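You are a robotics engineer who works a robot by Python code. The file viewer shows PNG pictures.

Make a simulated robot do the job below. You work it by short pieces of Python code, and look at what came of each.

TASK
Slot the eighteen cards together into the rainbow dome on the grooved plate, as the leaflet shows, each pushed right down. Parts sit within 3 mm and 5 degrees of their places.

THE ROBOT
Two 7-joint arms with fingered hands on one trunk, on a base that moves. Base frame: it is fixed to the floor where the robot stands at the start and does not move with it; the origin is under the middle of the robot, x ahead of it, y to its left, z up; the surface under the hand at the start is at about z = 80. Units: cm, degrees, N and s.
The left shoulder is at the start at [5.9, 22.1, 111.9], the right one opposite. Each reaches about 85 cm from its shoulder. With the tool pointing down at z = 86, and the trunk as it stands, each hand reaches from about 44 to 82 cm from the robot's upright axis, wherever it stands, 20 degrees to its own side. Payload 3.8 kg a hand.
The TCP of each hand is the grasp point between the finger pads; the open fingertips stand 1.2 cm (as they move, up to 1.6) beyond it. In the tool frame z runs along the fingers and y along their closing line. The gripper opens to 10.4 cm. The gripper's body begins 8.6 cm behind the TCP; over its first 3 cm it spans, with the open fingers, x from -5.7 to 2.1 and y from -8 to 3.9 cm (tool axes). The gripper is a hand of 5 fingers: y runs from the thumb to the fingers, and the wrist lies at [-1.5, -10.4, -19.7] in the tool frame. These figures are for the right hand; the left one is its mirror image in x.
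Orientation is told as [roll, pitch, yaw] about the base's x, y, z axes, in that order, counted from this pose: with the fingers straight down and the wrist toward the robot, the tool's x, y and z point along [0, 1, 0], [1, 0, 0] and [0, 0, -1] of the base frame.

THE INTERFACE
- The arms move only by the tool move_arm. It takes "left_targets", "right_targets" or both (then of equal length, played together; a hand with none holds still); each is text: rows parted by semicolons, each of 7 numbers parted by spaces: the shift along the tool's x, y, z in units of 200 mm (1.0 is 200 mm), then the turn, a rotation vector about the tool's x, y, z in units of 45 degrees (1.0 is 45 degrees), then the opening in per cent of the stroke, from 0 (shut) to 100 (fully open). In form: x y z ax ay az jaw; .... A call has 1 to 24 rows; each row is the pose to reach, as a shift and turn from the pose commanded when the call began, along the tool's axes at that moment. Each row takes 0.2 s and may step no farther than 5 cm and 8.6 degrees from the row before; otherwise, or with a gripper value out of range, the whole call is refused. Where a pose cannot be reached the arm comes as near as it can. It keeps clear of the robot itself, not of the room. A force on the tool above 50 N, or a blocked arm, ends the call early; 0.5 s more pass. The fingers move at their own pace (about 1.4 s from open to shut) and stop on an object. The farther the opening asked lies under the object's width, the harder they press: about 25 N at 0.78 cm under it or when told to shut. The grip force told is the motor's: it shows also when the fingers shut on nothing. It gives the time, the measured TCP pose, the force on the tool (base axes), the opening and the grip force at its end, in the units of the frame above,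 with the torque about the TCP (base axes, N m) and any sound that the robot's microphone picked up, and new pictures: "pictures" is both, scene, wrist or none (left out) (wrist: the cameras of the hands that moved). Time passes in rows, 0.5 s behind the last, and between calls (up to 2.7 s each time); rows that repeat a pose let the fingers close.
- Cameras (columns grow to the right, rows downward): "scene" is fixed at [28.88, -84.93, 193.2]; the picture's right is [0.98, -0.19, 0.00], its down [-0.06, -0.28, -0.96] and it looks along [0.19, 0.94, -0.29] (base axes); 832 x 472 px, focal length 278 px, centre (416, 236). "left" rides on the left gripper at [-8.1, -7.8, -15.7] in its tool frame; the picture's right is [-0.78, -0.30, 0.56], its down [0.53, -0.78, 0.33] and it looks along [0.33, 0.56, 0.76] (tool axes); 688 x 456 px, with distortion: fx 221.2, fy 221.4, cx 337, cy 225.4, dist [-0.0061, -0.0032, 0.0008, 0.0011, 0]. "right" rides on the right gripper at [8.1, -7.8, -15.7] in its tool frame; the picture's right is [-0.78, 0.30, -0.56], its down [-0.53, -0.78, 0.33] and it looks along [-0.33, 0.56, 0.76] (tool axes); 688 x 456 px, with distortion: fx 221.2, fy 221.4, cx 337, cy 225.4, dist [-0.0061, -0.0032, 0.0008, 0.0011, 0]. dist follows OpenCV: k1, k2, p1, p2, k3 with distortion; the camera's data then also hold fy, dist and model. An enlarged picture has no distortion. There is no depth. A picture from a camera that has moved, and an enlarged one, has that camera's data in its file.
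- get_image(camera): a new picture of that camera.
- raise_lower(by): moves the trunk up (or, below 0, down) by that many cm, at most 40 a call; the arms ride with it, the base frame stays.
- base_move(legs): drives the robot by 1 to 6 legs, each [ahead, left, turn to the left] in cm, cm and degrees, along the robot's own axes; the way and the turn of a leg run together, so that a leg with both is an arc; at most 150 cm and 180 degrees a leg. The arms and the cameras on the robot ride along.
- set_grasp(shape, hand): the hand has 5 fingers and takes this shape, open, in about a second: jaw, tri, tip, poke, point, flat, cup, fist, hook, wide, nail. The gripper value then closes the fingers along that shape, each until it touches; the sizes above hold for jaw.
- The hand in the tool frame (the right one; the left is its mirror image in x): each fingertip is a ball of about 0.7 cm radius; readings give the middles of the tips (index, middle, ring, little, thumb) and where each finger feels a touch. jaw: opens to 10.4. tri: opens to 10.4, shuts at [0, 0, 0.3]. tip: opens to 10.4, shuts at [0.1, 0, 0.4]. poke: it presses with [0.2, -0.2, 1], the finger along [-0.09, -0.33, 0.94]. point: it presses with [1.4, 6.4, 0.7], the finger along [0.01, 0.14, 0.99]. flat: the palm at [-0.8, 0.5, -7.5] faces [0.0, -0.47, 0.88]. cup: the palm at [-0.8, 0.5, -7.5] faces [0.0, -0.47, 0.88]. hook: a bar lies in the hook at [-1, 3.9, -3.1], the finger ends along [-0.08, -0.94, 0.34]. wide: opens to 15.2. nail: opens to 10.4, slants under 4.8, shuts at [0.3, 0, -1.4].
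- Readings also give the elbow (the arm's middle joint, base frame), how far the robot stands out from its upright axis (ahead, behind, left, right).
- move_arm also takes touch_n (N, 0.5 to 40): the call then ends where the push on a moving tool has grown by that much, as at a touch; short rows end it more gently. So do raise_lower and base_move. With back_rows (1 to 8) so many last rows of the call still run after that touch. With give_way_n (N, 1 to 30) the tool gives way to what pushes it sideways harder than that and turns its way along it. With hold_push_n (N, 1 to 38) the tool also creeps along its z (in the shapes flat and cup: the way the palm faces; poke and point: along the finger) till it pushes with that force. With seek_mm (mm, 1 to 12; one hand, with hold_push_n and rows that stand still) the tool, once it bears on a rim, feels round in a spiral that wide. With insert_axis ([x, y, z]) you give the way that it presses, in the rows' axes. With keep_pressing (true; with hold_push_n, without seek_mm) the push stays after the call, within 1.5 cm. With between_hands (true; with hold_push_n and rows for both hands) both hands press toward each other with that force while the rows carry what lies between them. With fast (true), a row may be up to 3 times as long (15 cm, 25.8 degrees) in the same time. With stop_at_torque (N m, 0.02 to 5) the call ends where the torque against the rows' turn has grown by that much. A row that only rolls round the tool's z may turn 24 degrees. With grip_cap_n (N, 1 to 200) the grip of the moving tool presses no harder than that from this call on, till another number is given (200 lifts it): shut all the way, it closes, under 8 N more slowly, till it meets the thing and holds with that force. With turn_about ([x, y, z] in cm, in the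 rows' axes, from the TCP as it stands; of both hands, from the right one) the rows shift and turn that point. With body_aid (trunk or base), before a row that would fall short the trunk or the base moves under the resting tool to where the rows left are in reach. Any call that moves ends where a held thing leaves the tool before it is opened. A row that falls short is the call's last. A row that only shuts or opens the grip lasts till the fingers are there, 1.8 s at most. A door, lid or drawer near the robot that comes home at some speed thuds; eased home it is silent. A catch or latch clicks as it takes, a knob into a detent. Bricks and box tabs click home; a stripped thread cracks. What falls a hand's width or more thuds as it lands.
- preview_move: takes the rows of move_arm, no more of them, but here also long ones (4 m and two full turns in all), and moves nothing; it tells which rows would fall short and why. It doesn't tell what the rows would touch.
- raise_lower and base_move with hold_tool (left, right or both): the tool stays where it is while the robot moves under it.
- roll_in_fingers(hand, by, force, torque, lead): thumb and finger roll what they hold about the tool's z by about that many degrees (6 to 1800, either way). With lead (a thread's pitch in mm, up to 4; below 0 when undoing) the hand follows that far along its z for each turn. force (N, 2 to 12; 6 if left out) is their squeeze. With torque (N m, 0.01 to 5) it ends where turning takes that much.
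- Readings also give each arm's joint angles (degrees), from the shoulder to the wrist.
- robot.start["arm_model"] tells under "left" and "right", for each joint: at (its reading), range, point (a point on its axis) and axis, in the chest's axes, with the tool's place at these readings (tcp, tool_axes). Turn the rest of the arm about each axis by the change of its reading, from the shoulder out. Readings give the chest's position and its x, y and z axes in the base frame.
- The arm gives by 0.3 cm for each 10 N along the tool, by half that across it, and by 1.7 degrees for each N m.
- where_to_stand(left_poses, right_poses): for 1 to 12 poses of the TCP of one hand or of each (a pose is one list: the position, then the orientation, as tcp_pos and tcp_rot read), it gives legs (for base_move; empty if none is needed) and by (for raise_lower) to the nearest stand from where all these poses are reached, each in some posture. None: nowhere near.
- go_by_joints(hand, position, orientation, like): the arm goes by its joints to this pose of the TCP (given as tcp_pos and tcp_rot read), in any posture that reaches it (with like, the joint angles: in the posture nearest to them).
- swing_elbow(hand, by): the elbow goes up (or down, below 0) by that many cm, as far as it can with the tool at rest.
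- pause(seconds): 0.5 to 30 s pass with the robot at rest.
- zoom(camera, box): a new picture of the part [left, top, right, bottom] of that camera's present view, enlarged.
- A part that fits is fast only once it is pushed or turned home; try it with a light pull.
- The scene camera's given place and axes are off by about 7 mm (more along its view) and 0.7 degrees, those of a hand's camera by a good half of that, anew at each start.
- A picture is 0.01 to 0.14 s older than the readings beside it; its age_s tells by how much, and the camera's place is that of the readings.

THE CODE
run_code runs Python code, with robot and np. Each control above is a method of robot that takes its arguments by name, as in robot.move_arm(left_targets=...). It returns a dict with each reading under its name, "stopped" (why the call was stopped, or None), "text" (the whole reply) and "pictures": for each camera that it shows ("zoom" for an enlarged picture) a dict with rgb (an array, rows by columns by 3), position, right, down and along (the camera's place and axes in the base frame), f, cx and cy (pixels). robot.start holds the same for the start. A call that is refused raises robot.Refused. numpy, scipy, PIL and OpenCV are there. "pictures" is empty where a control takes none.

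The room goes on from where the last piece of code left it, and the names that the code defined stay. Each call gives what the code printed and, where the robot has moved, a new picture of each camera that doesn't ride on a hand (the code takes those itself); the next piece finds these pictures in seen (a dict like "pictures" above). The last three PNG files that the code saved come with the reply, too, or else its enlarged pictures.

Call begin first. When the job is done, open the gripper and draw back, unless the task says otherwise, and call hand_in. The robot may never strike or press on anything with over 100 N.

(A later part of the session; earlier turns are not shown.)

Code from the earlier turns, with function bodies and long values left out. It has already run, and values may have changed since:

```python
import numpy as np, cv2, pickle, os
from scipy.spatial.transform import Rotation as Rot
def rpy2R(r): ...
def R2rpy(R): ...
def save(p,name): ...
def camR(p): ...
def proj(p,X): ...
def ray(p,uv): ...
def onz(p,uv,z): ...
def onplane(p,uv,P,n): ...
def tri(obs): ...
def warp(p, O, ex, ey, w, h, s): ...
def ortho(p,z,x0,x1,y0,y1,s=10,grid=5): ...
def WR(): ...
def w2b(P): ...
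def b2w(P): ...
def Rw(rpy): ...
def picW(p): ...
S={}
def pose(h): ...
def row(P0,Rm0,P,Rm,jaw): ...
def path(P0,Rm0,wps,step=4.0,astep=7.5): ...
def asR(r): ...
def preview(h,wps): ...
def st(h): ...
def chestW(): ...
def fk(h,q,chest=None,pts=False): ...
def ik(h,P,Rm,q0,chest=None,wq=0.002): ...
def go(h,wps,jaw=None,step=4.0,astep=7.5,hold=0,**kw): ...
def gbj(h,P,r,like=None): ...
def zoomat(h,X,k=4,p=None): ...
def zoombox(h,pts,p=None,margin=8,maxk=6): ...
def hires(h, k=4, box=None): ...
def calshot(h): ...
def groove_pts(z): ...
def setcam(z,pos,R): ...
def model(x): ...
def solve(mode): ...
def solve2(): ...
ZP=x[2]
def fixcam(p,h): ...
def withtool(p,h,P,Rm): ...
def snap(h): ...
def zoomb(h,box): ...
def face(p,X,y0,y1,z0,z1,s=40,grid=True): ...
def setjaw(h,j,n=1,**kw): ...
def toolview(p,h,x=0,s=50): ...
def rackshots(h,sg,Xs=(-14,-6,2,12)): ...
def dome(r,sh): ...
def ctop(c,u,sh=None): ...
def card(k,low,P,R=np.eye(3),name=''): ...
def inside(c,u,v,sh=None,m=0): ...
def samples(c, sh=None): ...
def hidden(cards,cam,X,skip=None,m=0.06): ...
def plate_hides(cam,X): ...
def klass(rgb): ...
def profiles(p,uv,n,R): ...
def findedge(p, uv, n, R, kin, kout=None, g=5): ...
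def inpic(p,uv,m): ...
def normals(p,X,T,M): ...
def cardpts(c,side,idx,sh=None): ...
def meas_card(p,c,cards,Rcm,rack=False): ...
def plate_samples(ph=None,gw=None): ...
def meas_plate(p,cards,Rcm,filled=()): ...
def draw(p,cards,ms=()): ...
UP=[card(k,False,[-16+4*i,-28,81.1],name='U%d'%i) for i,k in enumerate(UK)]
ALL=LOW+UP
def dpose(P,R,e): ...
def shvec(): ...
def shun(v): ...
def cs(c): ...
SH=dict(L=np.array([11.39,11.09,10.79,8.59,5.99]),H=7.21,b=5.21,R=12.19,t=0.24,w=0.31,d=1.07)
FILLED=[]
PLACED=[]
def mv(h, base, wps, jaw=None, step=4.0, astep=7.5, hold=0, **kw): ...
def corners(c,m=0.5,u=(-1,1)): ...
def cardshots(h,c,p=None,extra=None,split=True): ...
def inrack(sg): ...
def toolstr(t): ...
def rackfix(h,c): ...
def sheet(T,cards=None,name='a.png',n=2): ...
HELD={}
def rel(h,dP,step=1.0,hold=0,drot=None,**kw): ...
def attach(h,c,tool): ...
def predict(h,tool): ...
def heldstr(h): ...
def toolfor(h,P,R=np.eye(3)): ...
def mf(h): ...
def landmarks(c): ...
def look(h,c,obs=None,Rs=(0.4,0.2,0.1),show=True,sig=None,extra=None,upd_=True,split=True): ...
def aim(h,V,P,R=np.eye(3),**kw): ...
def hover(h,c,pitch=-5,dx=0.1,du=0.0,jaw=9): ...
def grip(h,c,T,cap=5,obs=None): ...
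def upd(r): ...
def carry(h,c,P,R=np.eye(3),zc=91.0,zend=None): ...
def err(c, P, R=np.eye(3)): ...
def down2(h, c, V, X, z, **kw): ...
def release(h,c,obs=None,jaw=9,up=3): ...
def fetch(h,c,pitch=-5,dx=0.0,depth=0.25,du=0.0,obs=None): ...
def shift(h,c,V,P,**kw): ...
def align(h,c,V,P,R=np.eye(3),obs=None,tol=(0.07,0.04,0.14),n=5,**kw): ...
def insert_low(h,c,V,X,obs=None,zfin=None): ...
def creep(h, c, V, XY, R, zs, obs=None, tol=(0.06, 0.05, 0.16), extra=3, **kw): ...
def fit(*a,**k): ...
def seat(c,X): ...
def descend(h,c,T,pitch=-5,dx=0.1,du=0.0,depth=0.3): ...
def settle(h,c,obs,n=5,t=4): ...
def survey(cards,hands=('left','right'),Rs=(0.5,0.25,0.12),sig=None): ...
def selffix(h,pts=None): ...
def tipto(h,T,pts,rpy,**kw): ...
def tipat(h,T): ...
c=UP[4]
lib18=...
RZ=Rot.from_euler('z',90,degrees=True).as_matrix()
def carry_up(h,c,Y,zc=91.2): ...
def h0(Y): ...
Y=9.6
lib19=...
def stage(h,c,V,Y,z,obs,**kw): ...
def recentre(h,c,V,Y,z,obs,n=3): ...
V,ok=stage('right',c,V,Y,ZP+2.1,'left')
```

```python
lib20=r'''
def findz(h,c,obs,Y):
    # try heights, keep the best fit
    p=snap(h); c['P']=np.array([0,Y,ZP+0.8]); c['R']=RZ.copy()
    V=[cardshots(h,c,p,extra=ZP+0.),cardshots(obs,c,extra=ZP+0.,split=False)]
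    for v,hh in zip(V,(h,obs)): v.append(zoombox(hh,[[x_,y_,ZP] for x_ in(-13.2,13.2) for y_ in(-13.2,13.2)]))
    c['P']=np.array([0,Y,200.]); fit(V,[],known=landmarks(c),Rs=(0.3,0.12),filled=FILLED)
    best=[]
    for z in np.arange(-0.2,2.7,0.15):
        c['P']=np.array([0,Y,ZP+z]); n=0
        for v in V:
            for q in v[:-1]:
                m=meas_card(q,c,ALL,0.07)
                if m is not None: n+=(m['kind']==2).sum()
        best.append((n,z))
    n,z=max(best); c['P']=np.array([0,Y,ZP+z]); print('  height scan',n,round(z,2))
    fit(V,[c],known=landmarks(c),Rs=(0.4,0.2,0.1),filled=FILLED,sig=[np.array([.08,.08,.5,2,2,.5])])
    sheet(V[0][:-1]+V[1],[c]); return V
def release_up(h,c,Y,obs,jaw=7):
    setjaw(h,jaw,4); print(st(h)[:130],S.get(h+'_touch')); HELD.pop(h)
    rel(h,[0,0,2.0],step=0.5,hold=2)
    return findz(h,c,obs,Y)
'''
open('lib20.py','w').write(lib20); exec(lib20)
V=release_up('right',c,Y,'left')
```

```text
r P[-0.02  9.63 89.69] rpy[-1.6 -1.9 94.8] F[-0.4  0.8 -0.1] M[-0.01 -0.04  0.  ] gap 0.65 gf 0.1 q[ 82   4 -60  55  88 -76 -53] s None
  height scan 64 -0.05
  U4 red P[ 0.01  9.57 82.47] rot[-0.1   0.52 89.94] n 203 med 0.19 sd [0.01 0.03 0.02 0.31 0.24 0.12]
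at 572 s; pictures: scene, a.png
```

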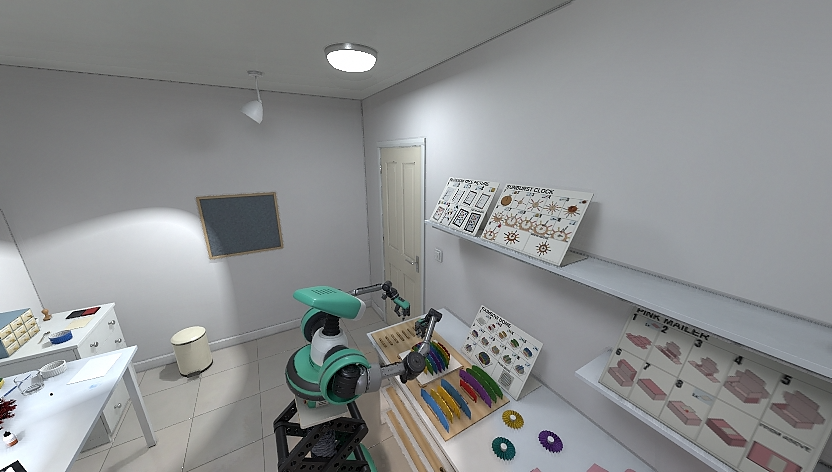

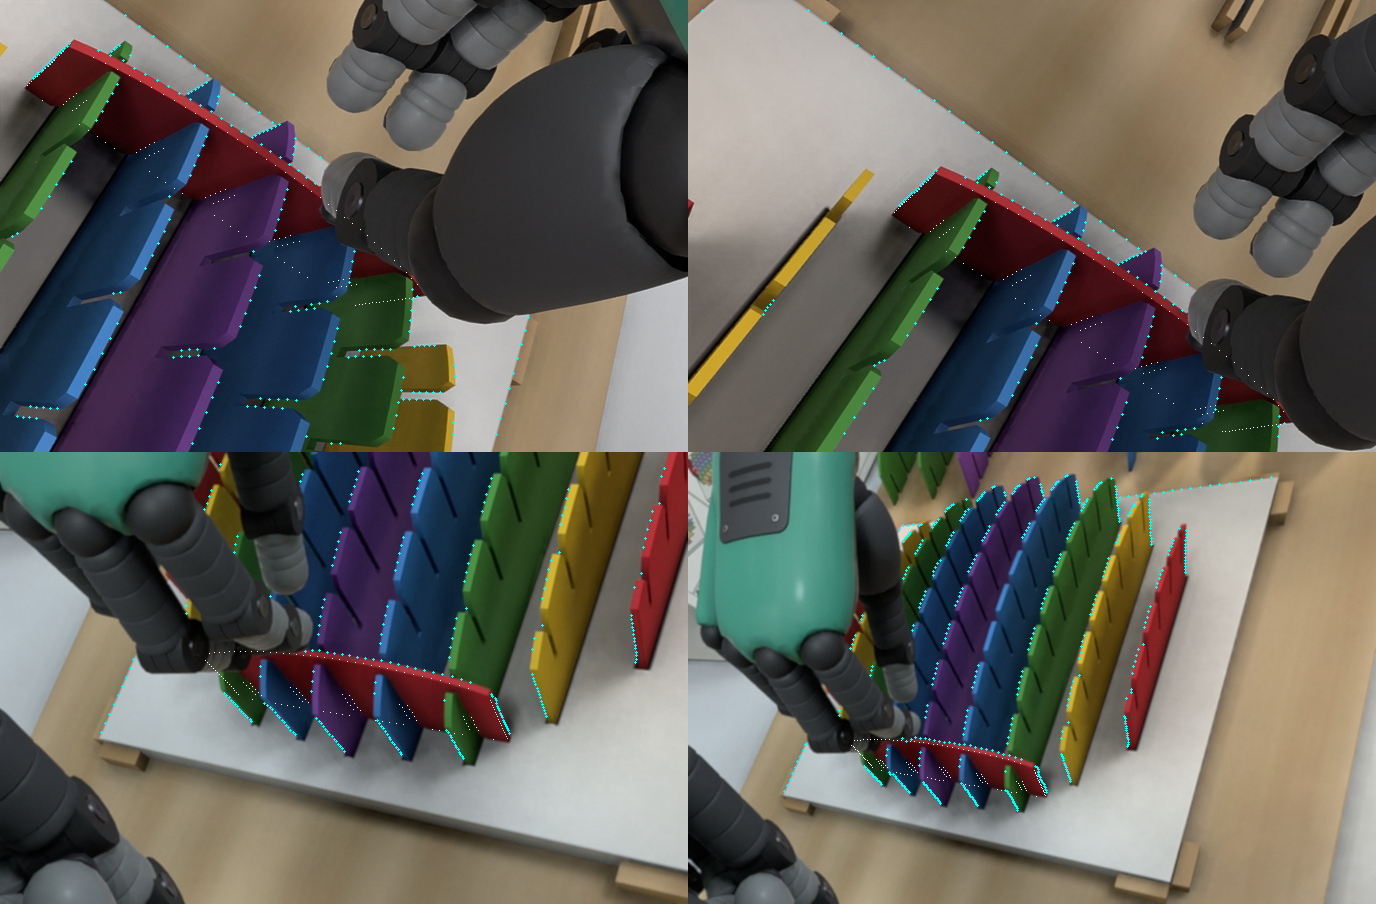

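```python
ZU=82.5
def seat_up(c,Y):
    c['P']=np.array([0,Y,ZU]); c['R']=RZ.copy()
    if not any(d is c for d in PLACED): PLACED.append(c)
seat_up(c,Y)
def retreat(h='right'):
    P,Rm=pose(h); go(h,[([P[0],P[1],95],Rm),([0,min(P[1],-10),95],[0,0,90]),([0,-26,95],[0,0,0])],jaw=9)
retreat()
go('left',[([-7,10,99],[-5,0,-45])]); print(st('left'))
c=UP[5]; Y=-9.6
if fetch('right',c,pitch=-10,dx=0.0,depth=0.2,obs='left') and carry_up('right',c,Y):
    V=look('right',c,'left',Rs=(0.9,0.4,0.15),extra=88.)
    aim('right',V,[0,Y,ZP+h0(Y)+0.7],RZ,step=0.7,touch_n=3); V=look('right',c,'left',Rs=(0.5,0.25,0.12),extra=86.)
    V,ok=creep('right',c,V,[0,Y],RZ,[ZP+h0(Y)+0.35],'left',tol=(0.1,0.08,0.2),extra=3); print(ok)
```

```text
l P[-7.13 10.14 99.23] rpy[ -5.3   0.3 -44.9] F[-0.1  1.4 -0.7] M[0.   0.01 0.01] gap 0.00 gf 0.0 q[ 86  52 -62 110  85 -71  13] stop=None
tool P[  4.22 -28.03  91.31] rpy[  0.12 -10.13   0.13]
tool P[  3.97 -27.87  87.96] rpy[  0.1  -10.15  -0.21]
r P[  3.77 -28.11  86.19] rpy[  0.1 -10.1  -0.3] F[-0.2 -0.3  0. ] M[-0.01 -0.01 -0.04] gap 0.81 gf 0.0 q[ 60  61 -56 102  41 -56  44] stop=None [ 0.23 -0.26  0.08] None
tool P[  3.84 -28.    86.1 ] rpy[  0.09 -10.21  -0.22]
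tool P[  3.92 -27.9   86.18] rpy[  0.12 -10.16   0.31]
r P[  3.9  -28.05  86.24] rpy[  0.1 -10.    0.3] F[ 0.1 -0.1  0.3] M[-0.   -0.01  0.01] gap 0.03 gf 5.5 q[ 61  61 -56 102  42 -56  44] stop=None [-0.06 -0.13  0.29] [[0.92, 0.67, 0.34], [-0.84, 0.59, 0.43], [-2.45, -0.65, -6.15], [-3.54, -0.83, -6.7], [-0.05, -0.74, 0.39]] [[0.84, 0.15, 0.26], [-0.97, 0.06, 0.31], None, None, [0.06, -0.11, 0.36]]
r P[  4.08 -28.06  88.24] rpy[  0.1 -10.    0.3] F[-0.1  0.1 -0.7] M[ 0.    0.   -0.01] gap 0.03 gf 4.8 q[ 62  61 -54 103  44 -58  42] stop=None [0.15 0.1  0.15]
  U5 red P[  4.49 -28.04  83.29] rot[ 0.48 -3.21 -0.24] n 155 med 0.15 sd [0.02 0.02 0.03 0.23 0.15 0.11]
in hand p[-0.07 -0.5   4.95] rot[ 0.28  6.78 -0.57]
r P[-0.02 -9.72 96.  ] rpy[-0.5 -6.9 90.7] F[-0.5 -0.   0.5] M[-0.01  0.    0.01] gap 0.03 gf 5.3 q[ 80  33 -52  73 102 -85 -56] stop=None
  U5 red P[-0.04 -9.62 91.11] rot[-0.08 -0.87 90.69] n 295 med 0.21 sd [0.01 0.01 0.01 0.11 0.13 0.08]
  tool P[-0.15 -9.77 96.07] rpy[-0.55 -6.92 90.74] in hand p[-0.07 -0.45  4.94] rot[0.46 6.06 0.  ]
  U5 red P[-0.11 -9.54 88.4 ] rot[-0.32 -0.22 90.06] n 324 med 0.15 sd [0.01 0.01 0.01 0.1  0.14 0.07]
  tool P[-0.23 -9.63 93.36] rpy[-0.61 -6.31 90.18] in hand p[-0.07 -0.45  4.94] rot[ 0.28  6.09 -0.05]
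  U5 red P[ 0.04 -9.58 88.1 ] rot[-0.29 -0.26 90.02] n 330 med 0.16 sd [0.01 0.01 0.01 0.1  0.13 0.07]
  tool P[-0.08 -9.67 93.05] rpy[-0.64 -6.32 90.15] in hand p[-0.07 -0.46  4.93] rot[ 0.34  6.07 -0.06]
  err [0.022 0.04  0.06 ] z 88.10
True
at 596 s; pictures: scene, a.png
```

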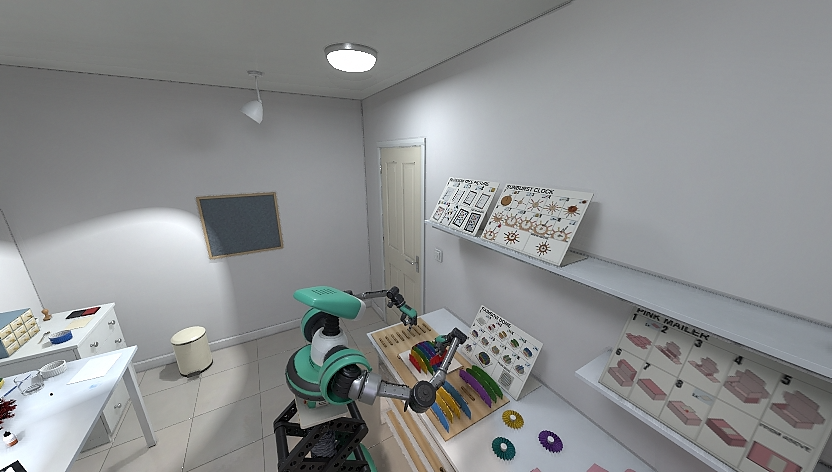

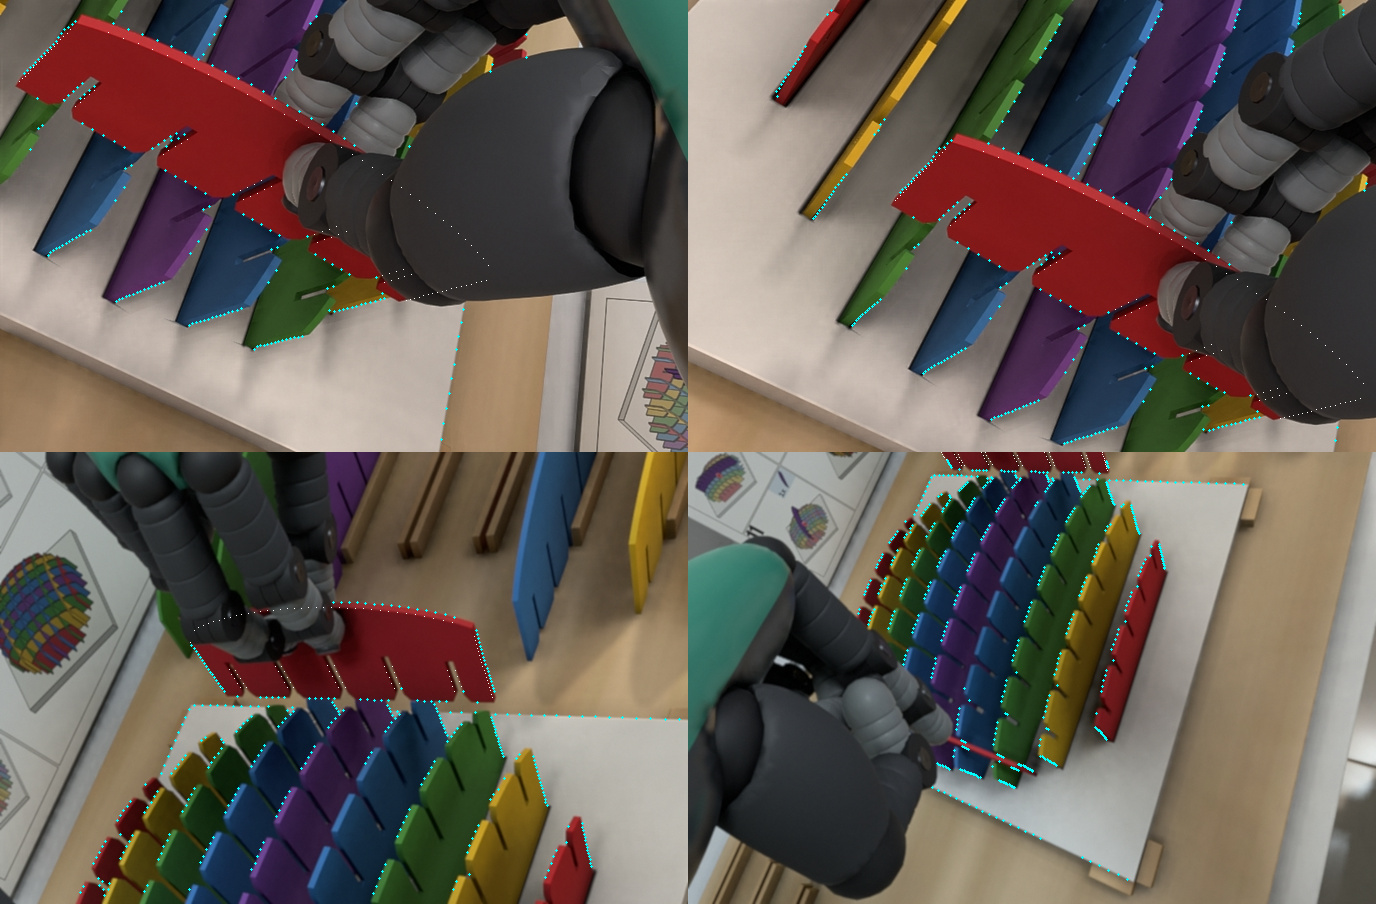

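```python
def zrel(h,c,Y):
    # lowest height at which the finger tips stay over the lower cards
    return ZP+max(dome(max(abs(Y)-1.6,0),SH)+1.3-HELD[h][1][2],0)
def insert_up(h,c,V,Y,obs):
    V,ok=stage(h,c,V,Y,ZP+h0(Y)-1.3,obs)
    if ok: V,ok=stage(h,c,V,Y,ZP+h0(Y)/2+0.3,obs)
    if not ok: return V,False
    V=recentre(h,c,V,Y,c['P'][2],obs); zr=zrel(h,c,Y)
    if c['P'][2]-zr>1.2:
        V,ok=stage(h,c,V,Y,(c['P'][2]+zr)/2,obs)
        if not ok: return V,False
    V,ok=stage(h,c,V,Y,zr,obs)
    if ok: V=recentre(h,c,V,Y,c['P'][2],obs,n=2)
    return V,ok
V,ok=insert_up('right',c,V,Y,'left'); print(ok)
if ok: V=release_up('right',c,Y,'left')
```

```text
r P[ 0.1  -9.68 91.44] rpy[-0.5 -6.4 90.1] F[-0.1 -0.4 -0.8] M[-0.02  0.03  0.  ] gap 0.03 gf 5.3 q[ 75  33 -53  73 100 -82 -59] s [ 0.28  0.3  -0.07] [[0.9, 0.1, 0.38], [-0.9, 0.02, 0.32], None, None, [-0.07, -0.08, 0.24]]
  U5 red P[ 0.13 -9.61 86.47] rot[-0.39 -1.57 89.92] n 307 med 0.19 sd [0.01 0.01 0.02 0.11 0.17 0.08]
  tool P[-0.   -9.81 91.43] rpy[-0.67 -6.36 90.14] in hand p[-0.07 -0.35  4.94] rot[ 0.26  4.79 -0.16]
  err [0.025 0.127 0.081] dz 0.05
r P[-0.08 -9.66 90.35] rpy[-0.6 -6.4 90.1] F[-0.1  0.1  0. ] M[-0.01  0.01  0.01] gap 0.03 gf 5.5 q[ 74  33 -53  74  99 -81 -59] s [-0.1   0.15 -0.16] [[0.83, 0.1, 0.47], [-0.93, 0.09, 0.4], None, None, [-0.07, -0.15, 0.4]]
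  U5 red P[-0.03 -9.52 85.38] rot[ 0.3  -2.7  89.35] n 252 med 0.23 sd [0.01 0.01 0.02 0.11 0.17 0.08]
  tool P[-0.12 -9.78 90.36] rpy[-0.54 -6.33 90.12] in hand p[-0.04 -0.29  4.98] rot[ 0.76  3.63 -0.73]
  err [0.147 0.034 0.063] dz -0.04
r P[-0.17 -9.71 89.87] rpy[-0.5 -6.4 90.1] F[0.4 0.2 0.5] M[ 0.02 -0.02  0.02] gap 0.03 gf 4.9 q[ 74  33 -53  74  99 -80 -60] stop [ 0.19  0.32 -0.18] [[0.9, 0.08, 0.31], [-0.78, 0.07, 0.36], None, None, [-0.02, -0.19, 0.37]]
  U5 red P[-0.02 -9.57 84.78] rot[-0.61 -2.21 90.18] n 227 med 0.20 sd [0.01 0.01 0.02 0.11 0.19 0.09]
  tool P[-0.15 -9.8  89.77] rpy[-0.54 -6.35 90.13] in hand p[-0.08 -0.32  4.99] rot[-0.06  4.14  0.09]
  err [0.05  0.023 0.127] dz 0.02
True
r P[-0.16 -9.7  89.87] rpy[-0.6 -6.4 90.1] F[-0.5 -0.8  0.3] M[ 0.04  0.03 -0.04] gap 0.77 gf 0.0 q[ 74  33 -53  74  99 -80 -60] s None
  height scan 76 -0.05
  U5 red P[-0.02 -9.58 82.51] rot[ 0.04 -0.09 89.96] n 206 med 0.22 sd [0.01 0.03 0.01 0.36 0.2  0.09]
at 607 s; pictures: scene, a.png
```

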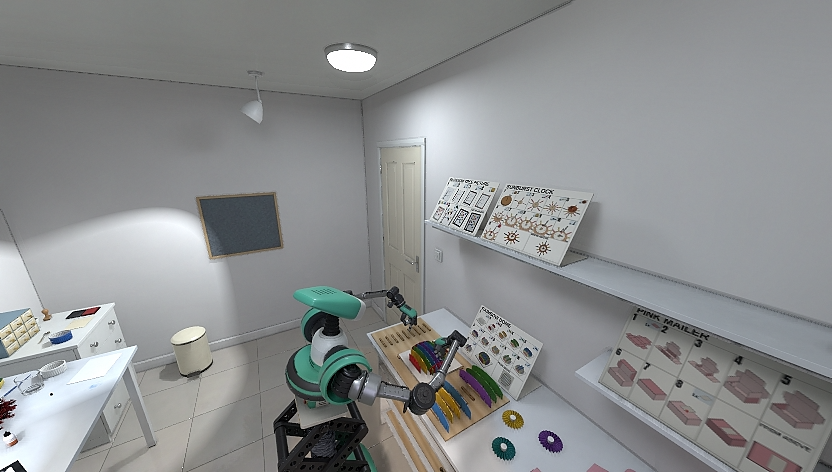

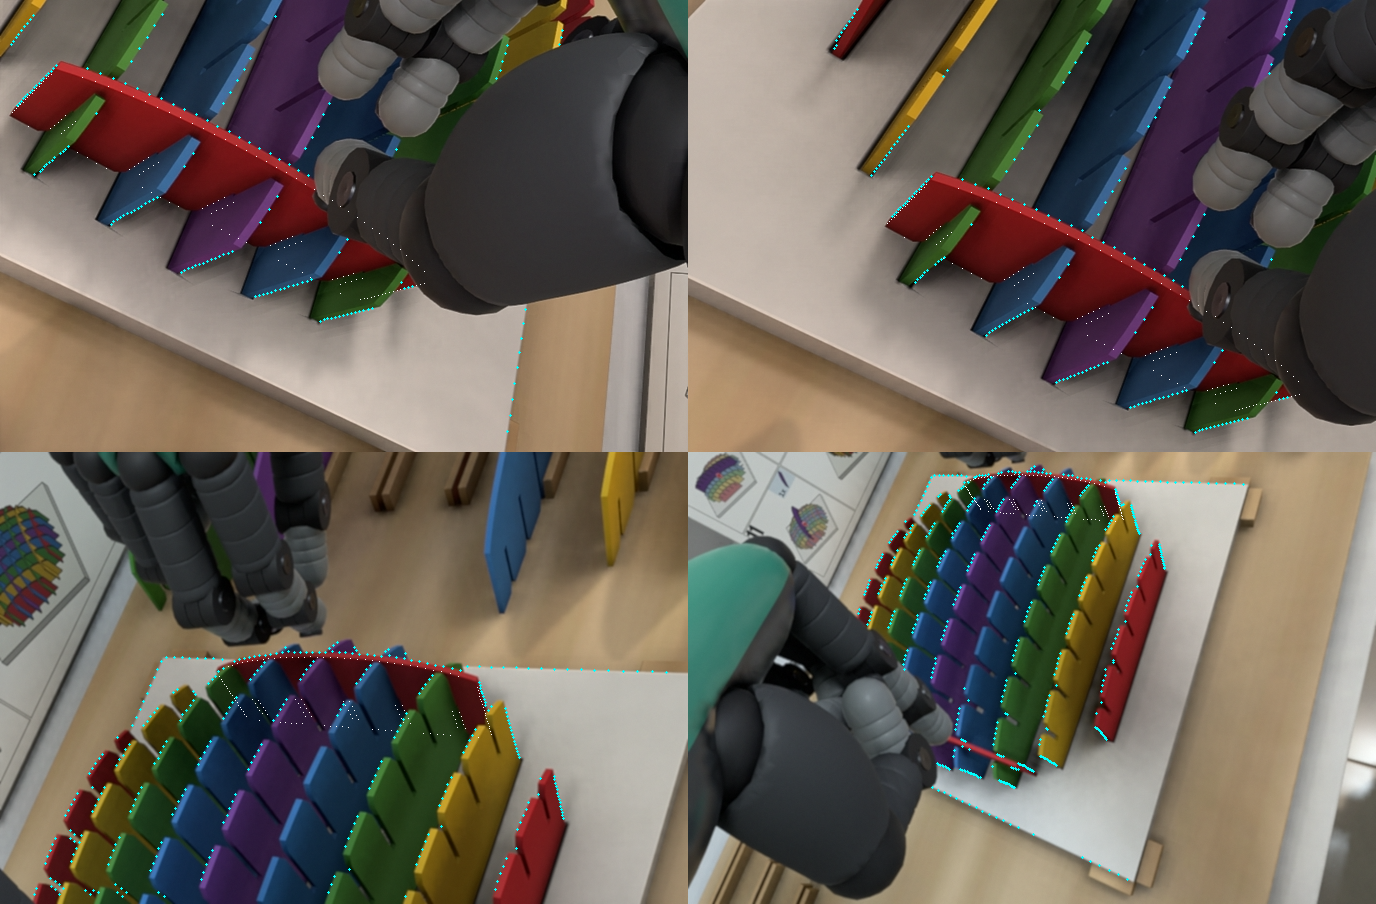

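```python
seat_up(c,Y)
def stage(h,c,V,Y,z,obs,**kw):
    t=V[0][0]['tool']; g=(t[0]-c['P'])@c['R']; d=np.array([0,Y,z])-c['P']
    if c['P'][2]<ZP+h0(Y)-0.8: d[1]=(np.array([0,Y,z])+RZ@g)[1]-t[0][1]
    r=mv(h,t,[(t[0]+d,t[1])],step=0.15,touch_n=2.5,hold=3); print(st(h)[:130],mf(h),S.get(h+'_touch'))
    V=look(h,c,obs,Rs=(0.4,0.15,0.1),extra=85.,**kw); print('  err',np.round(err(c,np.array([0,Y,z]),RZ),3),'dz %.2f'%(c['P'][2]-z))
    return V,(not r['stopped']) and abs(c['P'][2]-z)<0.25
def bring(c,Y,pitch=-5,dx=0.0,depth=0.2,obs='left'):
    if not(fetch('right',c,pitch=pitch,dx=dx,depth=depth,obs=obs) and carry_up('right',c,Y)): return None,False
    V=look('right',c,'left',Rs=(1.0,0.4,0.15),extra=88.)
    if c['med']>0.4: return V,False
    aim('right',V,[0,Y,ZP+h0(Y)+0.7],RZ,step=0.7,touch_n=3); V=look('right',c,'left',Rs=(0.5,0.25,0.12),extra=86.)
    return creep('right',c,V,[0,Y],RZ,[ZP+h0(Y)+0.35],'left',tol=(0.12,0.08,0.2),extra=4)
retreat(); c=UP[2]; Y=-7.2
V,ok=bring(c,Y,pitch=-6); print(ok)
```

```text
tool P[ -8.05 -28.19  91.25] rpy[ 0.13 -5.94  0.03]
tool P[ -8.   -27.99  88.86] rpy[ 0.15 -6.01  0.07]
r P[ -8.15 -28.13  87.07] rpy[ 0.1 -6.  -0.1] F[-0.1 -0.5  0.2] M[ 0.01 -0.03  0.01] gap 0.96 gf 0.1 q[ 58  82 -58 128  45 -57  56] stop=None [ 0.07  0.1  -0.33] None
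tool P[ -8.11 -28.01  87.14] rpy[ 0.1  -6.06  0.08]
tool P[ -7.95 -27.98  87.2 ] rpy[ 0.08 -6.01  0.08]
r P[ -7.99 -28.    87.17] rpy[ 0.1 -6.  -0.1] F[-0.  -0.3  0.1] M[-0.01 -0.01 -0.01] gap 0.03 gf 5.1 q[ 58  81 -58 127  45 -58  56] stop=None [ 0.04 -0.17  0.03] [[0.85, 0.51, 0.4], [-0.88, 0.65, 0.42], [-2.47, -0.68, -6.04], [-3.65, -0.82, -6.64], [0.01, -0.79, 0.36]] [[0.93, -0.02, 0.43], [-0.93, 0.04, 0.19], None, None, [0.06, -0.22, 0.2]]
r P[ -8.2  -27.99  89.06] rpy[ 0.1 -6.  -0.1] F[ 0.5 -0.2  0.3] M[-0.02  0.02  0.  ] gap 0.03 gf 5.0 q[ 59  82 -56 128  48 -60  54] stop=None [-0.05  0.18 -0.36]
  U2 yellow P[ -8.04 -27.94  83.14] rot[ 0.42 -0.65  6.  ] n 209 med 0.30 sd [0.01 0.01 0.03 0.24 0.12 0.09]
in hand p[-0.   -0.61  6.  ] rot[0.89 5.36 5.94]
r P[-0.1  -7.13 97.26] rpy[-0.4 -5.4 84.3] F[0.1 0.2 0.1] M[ 0.02 -0.01 -0.01] gap 0.03 gf 5.0 q[ 81  32 -54  77  98 -81 -46] stop=None
  U2 yellow P[ 0.09 -7.22 91.07] rot[-1.88 -0.12 89.46] n 371 med 0.22 sd [0.01 0.01 0.01 0.08 0.1  0.05]
  tool P[-0.14 -7.19 97.14] rpy[-0.53 -5.6  84.41] in hand p[-0.18 -0.59  6.04] rot[-0.86  5.41  5.12]
  U2 yellow P[ 0.07 -7.21 89.41] rot[-0.39  0.17 89.99] n 391 med 0.19 sd [0.01 0.01 0.01 0.08 0.11 0.05]
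  tool P[ 0.   -7.16 95.47] rpy[ 0.95 -5.17 84.78] in hand p[-0.18 -0.59  6.03] rot[-0.87  5.4   5.15]
  U2 yellow P[-0.08 -7.22 89.1 ] rot[ 0.61 -0.22 91.02] n 369 med 0.18 sd [0.01 0.01 0.01 0.08 0.11 0.05]
  tool P[-0.05 -7.18 95.15] rpy[ 1.38 -5.41 84.71] in hand p[-0.12 -0.61  6.02] rot[-0.17  5.31  6.21]
  err [0.17  0.077 0.184] z 89.10
  U2 yellow P[-0.07 -7.31 89.05] rot[ 0.64  0.02 90.63] n 357 med 0.17 sd [0.01 0.01 0.01 0.08 0.12 0.05]
  tool P[-0.02 -7.23 95.09] rpy[ 0.48 -4.96 83.76] in hand p[-0.01 -0.6   6.01] rot[0.76 5.   6.85]
  err [0.202 0.068 0.192] z 89.05
  U2 yellow P[ 0.06 -7.2  89.01] rot[-0.04 -0.17 90.08] n 365 med 0.18 sd [0.01 0.01 0.01 0.08 0.11 0.06]
  tool P[ 0.04 -7.15 95.05] rpy[-0.14 -5.24 83.28] in hand p[-0.01 -0.6   6.01] rot[0.72 5.02 6.84]
  err [0.015 0.061 0.013] z 89.01
True
at 631 s; pictures: scene, a.png
```

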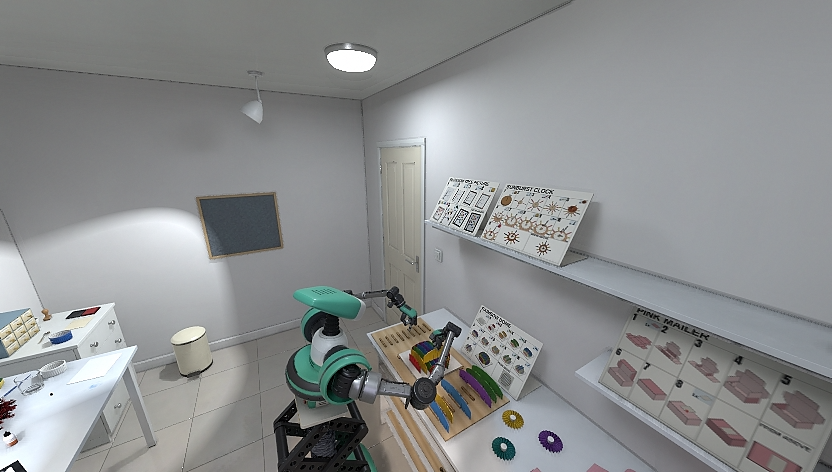

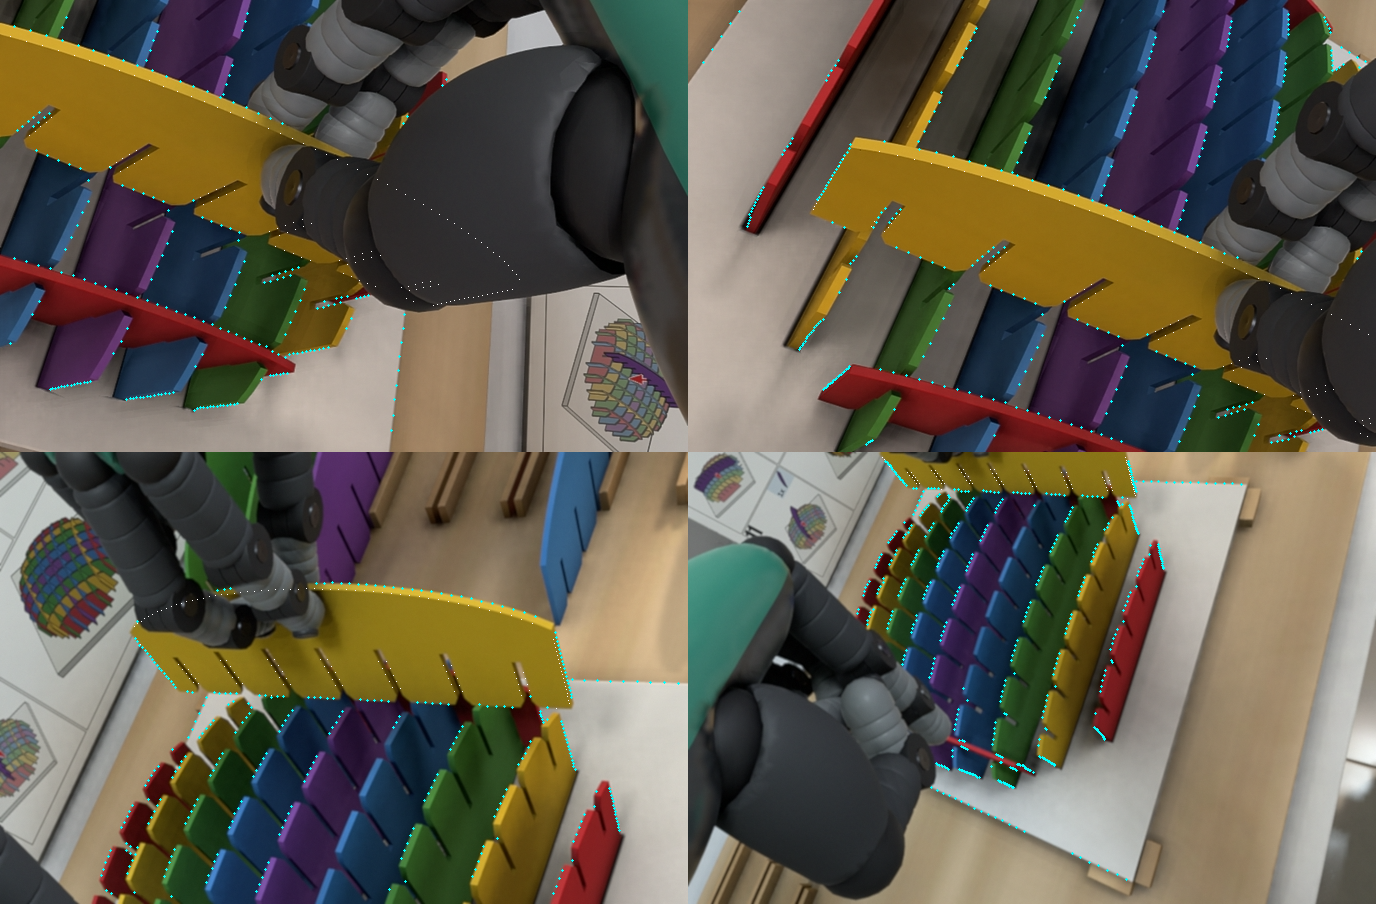

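```python
V,ok=insert_up('right',c,V,Y,'left'); print(ok)
if ok: V=release_up('right',c,Y,'left')
```

```text
r P[-0.04 -6.9  93.36] rpy[ 0.1 -5.2 83.2] F[ 0.3 -0.3 -0.2] M[ 0.01 -0.    0.01] gap 0.03 gf 4.6 q[ 77  32 -54  78  96 -78 -46] s [ 0.32  0.   -0.06] [[0.89, -0.21, 0.43], [-0.89, 0.13, 0.28], None, None, [0.02, -0.33, 0.36]]
  U2 yellow P[-0.05 -7.03 87.37] rot[ 0.21 -0.19 90.17] n 324 med 0.19 sd [0.01 0.01 0.01 0.08 0.14 0.06]
  tool P[-0.04 -6.99 93.43] rpy[ 0.11 -5.23 83.28] in hand p[-0.02 -0.6   6.03] rot[0.73 5.01 6.9 ]
  err [0.192 0.046 0.064] dz -0.05
r P[ 0.05 -7.19 91.99] rpy[ 0.1 -5.2 83.2] F[-0.3  1.   0.1] M[-0.02 -0.    0.01] gap 0.03 gf 4.9 q[ 76  32 -55  77  96 -77 -48] s [ 0.18 -0.06  0.08] [[0.91, -0.06, 0.43], [-0.98, 0.05, 0.27], None, None, [-0.06, -0.23, 0.29]]
  U2 yellow P[ 0.05 -7.29 85.86] rot[-0.45  0.96 88.87] n 299 med 0.21 sd [0.01 0.01 0.01 0.09 0.14 0.06]
  tool P[-0.04 -7.15 91.9 ] rpy[-0.45 -5.27 83.32] in hand p[-0.06 -0.68  6.  ] rot[0.51 6.16 5.63]
  err [0.256 0.052 0.135] dz -0.05
r P[-0.03 -7.06 91.24] rpy[ 0.1 -5.2 83.2] F[-0.6  0.5 -1.9] M[0.04 0.02 0.02] gap 0.03 gf 4.7 q[ 76  33 -56  78  96 -75 -48] stop [-0.12 -0.02 -0.11] [[0.78, -0.18, 0.35], [-0.91, 0.16, 0.27], None, None, [-0.12, -0.16, 0.29]]
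  U2 yellow P[ 0.08 -7.17 85.22] rot[-0.55 -1.12 89.76] n 274 med 0.18 sd [0.01 0.01 0.01 0.09 0.14 0.06]
  tool P[-0.06 -7.23 91.27] rpy[-0.03 -5.39 83.29] in hand p[-0.12 -0.5   6.03] rot[0.09 4.23 6.49]
  err [0.064 0.076 0.166] dz 0.07
r P[-0.19 -7.2  90.46] rpy[ 0.1 -5.2 83.2] F[1.  0.7 0.5] M[-0.02  0.01  0.02] gap 0.03 gf 4.6 q[ 75  33 -56  78  96 -75 -48] stop [-0.17  0.25 -0.07] [[0.79, -0.14, 0.39], [-0.95, 0.08, 0.27], None, None, [0.01, -0.17, 0.33]]
  U2 yellow P[-0.03 -7.14 84.48] rot[-0.11 -1.83 89.82] n 262 med 0.23 sd [0.01 0.01 0.01 0.1  0.15 0.07]
  tool P[-0.1  -7.26 90.5 ] rpy[ 0.47 -5.35 83.25] in hand p[-0.11 -0.44  6.01] rot[0.03 3.54 6.54]
  err [0.084 0.027 0.032] dz 0.04
True
r P[-0.2  -7.21 90.47] rpy[ 0.1 -5.2 83.2] F[-0.4  0.4  0.2] M[0.01 0.03 0.  ] gap 0.62 gf 0.1 q[ 75  33 -56  78  96 -75 -48] stop None
  height scan 90 -0.05
  U2 yellow P[-0.01 -7.19 82.48] rot[ 0.11 -0.27 90.03] n 217 med 0.27 sd [0.01 0.05 0.01 0.43 0.2  0.12]
at 644 s; pictures: scene, a.png
```

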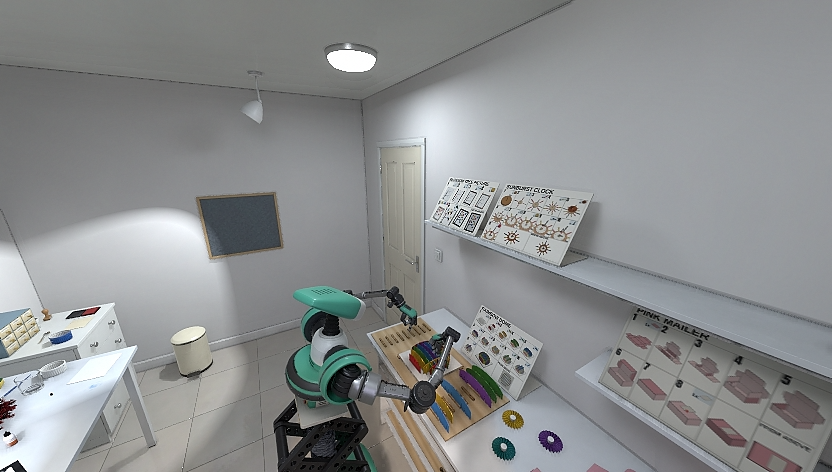

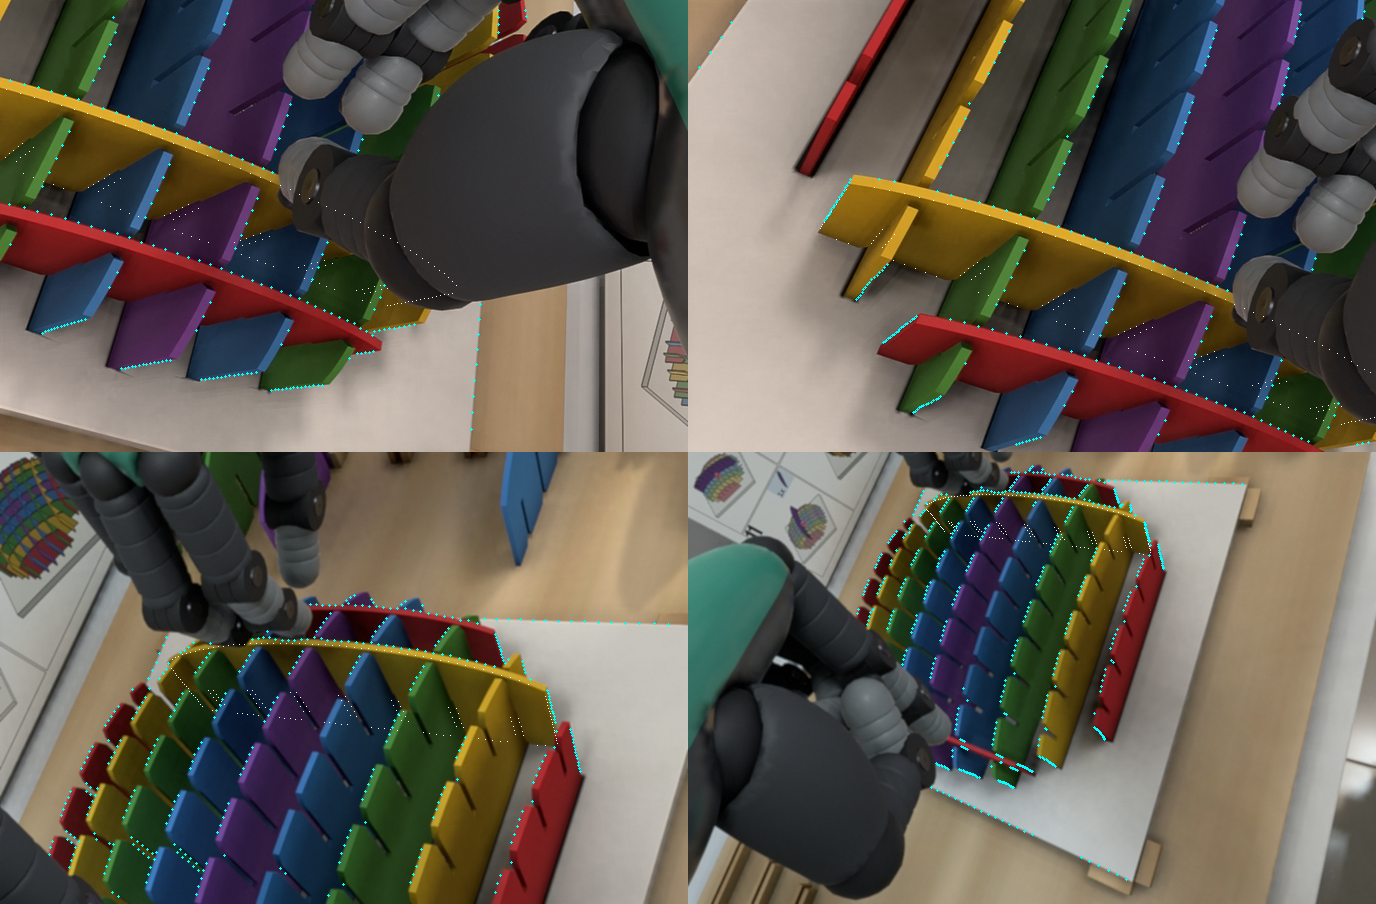

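```python
seat_up(c,Y); retreat()
go('left',[([-6,21,99],[-5,0,-45])]); print(st('left'))
c=UP[1]; Y=7.2
print(preview('right',[(np.array([-12,-28,93.5]),[0,-3,0]),(np.array([-12,-28,87]),[0,-3,0]),(np.array([-12,-28,97.5]),[0,-5,0])]).split('\n')[0])
V,ok=bring(c,Y,pitch=-3); print(ok)
```

```text
l P[-5.99 20.94 98.59] rpy[ -4.7   0.1 -44.9] F[0.9 0.1 0.2] M[-0.   -0.01  0.  ] gap 0.00 gf 0.1 q[ 81  66 -58 107  95 -70  -5] stop=None
every row is in reach
tool P[-11.83 -27.99  91.28] rpy[-0.01 -3.16 -0.02]
tool P[-11.94 -27.87  88.96] rpy[ 0.19 -2.69 -0.04]
r P[-11.9  -27.98  87.25] rpy[-0.1 -3.1  0. ] F[0.4 1.  0.1] M[0.01 0.01 0.01] gap 0.79 gf 0.1 q[ 58  88 -60 134  48 -58  58] stop=None [0.06 0.06 0.21] None
tool P[-11.95 -28.11  87.22] rpy[-0.1  -3.16  0.01]
tool P[-12.06 -27.92  87.09] rpy[-0.1  -3.17  0.03]
r P[-12.16 -27.96  87.04] rpy[-0.1 -3.2 -0.1] F[-0.5 -0.2  0.1] M[-0.02 -0.   -0.01] gap 0.01 gf 5.0 q[ 58  88 -60 134  47 -58  58] stop=None [ 0.15 -0.09  0.05] [[0.85, 0.51, 0.45], [-0.86, 0.59, 0.32], [-2.5, -0.72, -6.2], [-3.59, -0.79, -6.78], [0.0, -0.78, 0.34]] [[0.97, 0.01, 0.4], [-0.9, -0.04, 0.45], None, None, [-0.06, -0.17, 0.3]]
r P[-12.06 -28.06  89.11] rpy[ 0.  -3.1  0. ] F[-1.4 -0.3 -0.4] M[-0.02  0.01  0.04] gap 0.01 gf 4.9 q[ 60  88 -57 134  52 -60  56] stop=None [0.26 0.01 0.15]
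  U1 yellow P[-12.12 -28.15  83.25] rot[-0.62  1.06  3.14] n 212 med 0.15 sd [0.01 0.01 0.02 0.18 0.09 0.05]
in hand p[-0.09 -0.48  5.91] rot[-0.36  4.17  3.13]
r P[-0.02  6.99 97.18] rpy[ 0.9 -4.3 86.6] F[ 0.1 -0.1  0.1] M[-0.01  0.05  0.01] gap 0.01 gf 4.5 q[ 87  12 -60  64  93 -77 -40] stop=None
  U1 yellow P[-0.17  7.05 91.13] rot[ 1.19 -0.79 92.63] n 367 med 0.22 sd [0.01 0.01 0.01 0.08 0.11 0.05]
  tool P[-0.14  7.01 97.15] rpy[ 0.79 -4.26 86.74] in hand p[-0.05 -0.41  6.  ] rot[0.85 3.53 5.85]
  U1 yellow P[ 0.02  7.01 89.44] rot[-0.12  1.13 89.66] n 328 med 0.21 sd [0.01 0.01 0.01 0.08 0.14 0.06]
  tool P[-0.07  7.14 95.44] rpy[-0.48 -3.4  84.45] in hand p[-0.05 -0.48  5.98] rot[0.67 4.47 5.26]
  U1 yellow P[-0.27  7.14 89.13] rot[ 1.9   0.63 89.23] n 334 med 0.18 sd [0.01 0.01 0.01 0.08 0.14 0.06]
  tool P[-0.14  7.21 95.07] rpy[-0.29 -4.62 84.31] in hand p[ 0.15 -0.56  5.92] rot[2.59 5.21 4.97]
  err [0.181 0.273 0.57 ] z 89.13
  U1 yellow P[-0.    7.28 89.13] rot[-0.32 -0.13 90.12] n 342 med 0.22 sd [0.01 0.01 0.01 0.08 0.14 0.06]
  tool P[-0.1   7.27 95.08] rpy[-2.45 -5.59 85.39] in hand p[ 0.15 -0.56  5.92] rot[2.6  5.23 4.98]
  err [0.101 0.004 0.095] z 89.13
True
at 672 s; pictures: scene, a.png
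```

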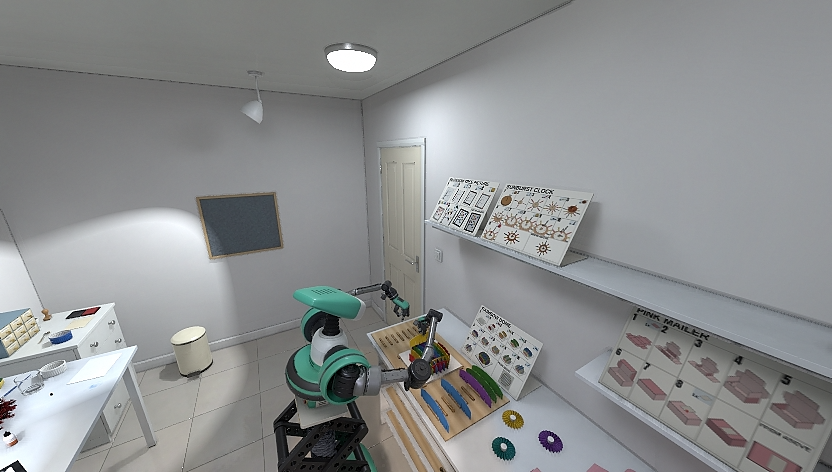

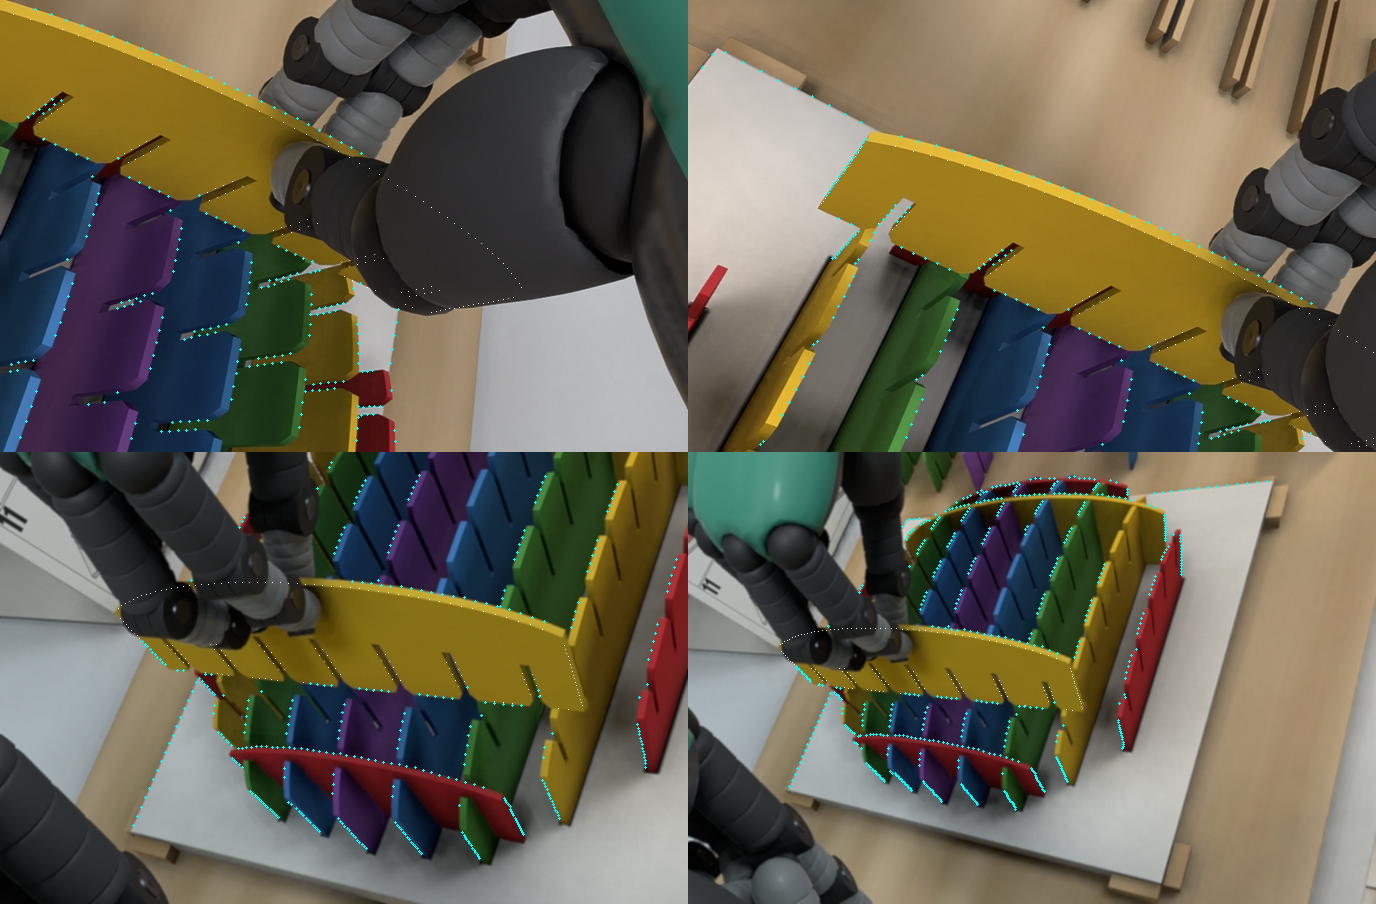

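```python
V,ok=insert_up('right',c,V,Y,'left'); print(ok)
if ok: V=release_up('right',c,Y,'left')
```

```text
r P[ 0.    7.09 93.22] rpy[-2.4 -5.5 85.3] F[-0.1 -0.2  0.5] M[ 0.01 -0.03  0.01] gap 0.01 gf 5.0 q[ 82  15 -61  70  89 -70 -40] s [-0.01  0.21 -0.11] [[0.88, -0.02, 0.46], [-0.97, 0.07, 0.49], None, None, [-0.09, -0.22, 0.27]]
  U1 yellow P[-0.01  7.21 87.24] rot[-0.6  -1.48 90.11] n 311 med 0.20 sd [0.01 0.01 0.01 0.08 0.14 0.06]
  tool P[-0.13  7.09 93.19] rpy[-2.42 -5.53 85.4 ] in hand p[ 0.15 -0.45  5.93] rot[2.27 3.83 4.88]
  err [0.024 0.013 0.18 ] dz -0.17
r P[-0.01  7.47 91.88] rpy[-2.4 -5.5 85.3] F[-0.1  0.9  0.5] M[-0.   -0.01 -0.02] gap 0.01 gf 5.4 q[ 82  15 -63  70  90 -68 -40] s [ 0.24 -0.15 -0.07] [[0.87, 0.02, 0.43], [-0.81, 0.03, 0.28], None, None, [0.05, -0.21, 0.3]]
  U1 yellow P[ 0.01  7.38 85.95] rot[-0.75 -0.88 89.4 ] n 253 med 0.16 sd [0.01 0.01 0.02 0.09 0.17 0.07]
  tool P[-0.1   7.32 91.87] rpy[-2.41 -5.54 85.39] in hand p[ 0.14 -0.5   5.91] rot[2.05 4.48 4.21]
  err [0.271 0.014 0.225] dz 0.04
r P[-0.09  7.3  91.28] rpy[-2.4 -5.5 85.3] F[-0.1 -0.6  0.2] M[-0.02 -0.02 -0.01] gap 0.01 gf 5.2 q[ 81  15 -63  70  89 -68 -41] s [ 0.04 -0.08  0.11] [[0.89, 0.02, 0.36], [-0.91, 0.07, 0.25], None, None, [0.06, -0.18, 0.27]]
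  U1 yellow P[-0.04  7.24 85.33] rot[-0.19 -0.76 89.54] n 246 med 0.32 sd [0.01 0.01 0.02 0.11 0.17 0.07]
  tool P[-0.1   7.19 91.24] rpy[-1.95 -5.43 85.41] in hand p[ 0.14 -0.51  5.89] rot[2.15 4.51 4.3 ]
  err [0.111 0.038 0.056] dz 0.09
r P[ 0.06  7.33 90.37] rpy[-2.4 -5.5 85.3] F[0.  0.1 0. ] M[ 0.03 -0.   -0.01] gap 0.01 gf 5.2 q[ 80  15 -63  70  89 -67 -41] stop [-0.21  0.15 -0.06] [[0.9, -0.03, 0.35], [-0.87, 0.19, 0.3], None, None, [0.1, -0.22, 0.26]]
  U1 yellow P[ 0.01  7.24 84.43] rot[-0.47 -0.16 89.67] n 230 med 0.20 sd [0.01 0.01 0.02 0.11 0.18 0.07]
  tool P[-0.08  7.25 90.35] rpy[-2.38 -5.59 85.44] in hand p[ 0.16 -0.58  5.89] rot[2.32 5.24 4.48]
  err [0.088 0.009 0.142] dz -0.10
True
r P[ 0.06  7.33 90.39] rpy[-2.4 -5.5 85.3] F[-0.4 -0.2 -0.7] M[ 0.02 -0.01  0.02] gap 0.57 gf 0.0 q[ 80  15 -63  70  89 -67 -41] s None
  height scan 81 -0.05
  U1 yellow P[-0.    7.17 82.47] rot[ 0.17  0.22 89.81] n 213 med 0.26 sd [0.01 0.03 0.02 0.3  0.21 0.1 ]
at 685 s; pictures: scene, a.png
```

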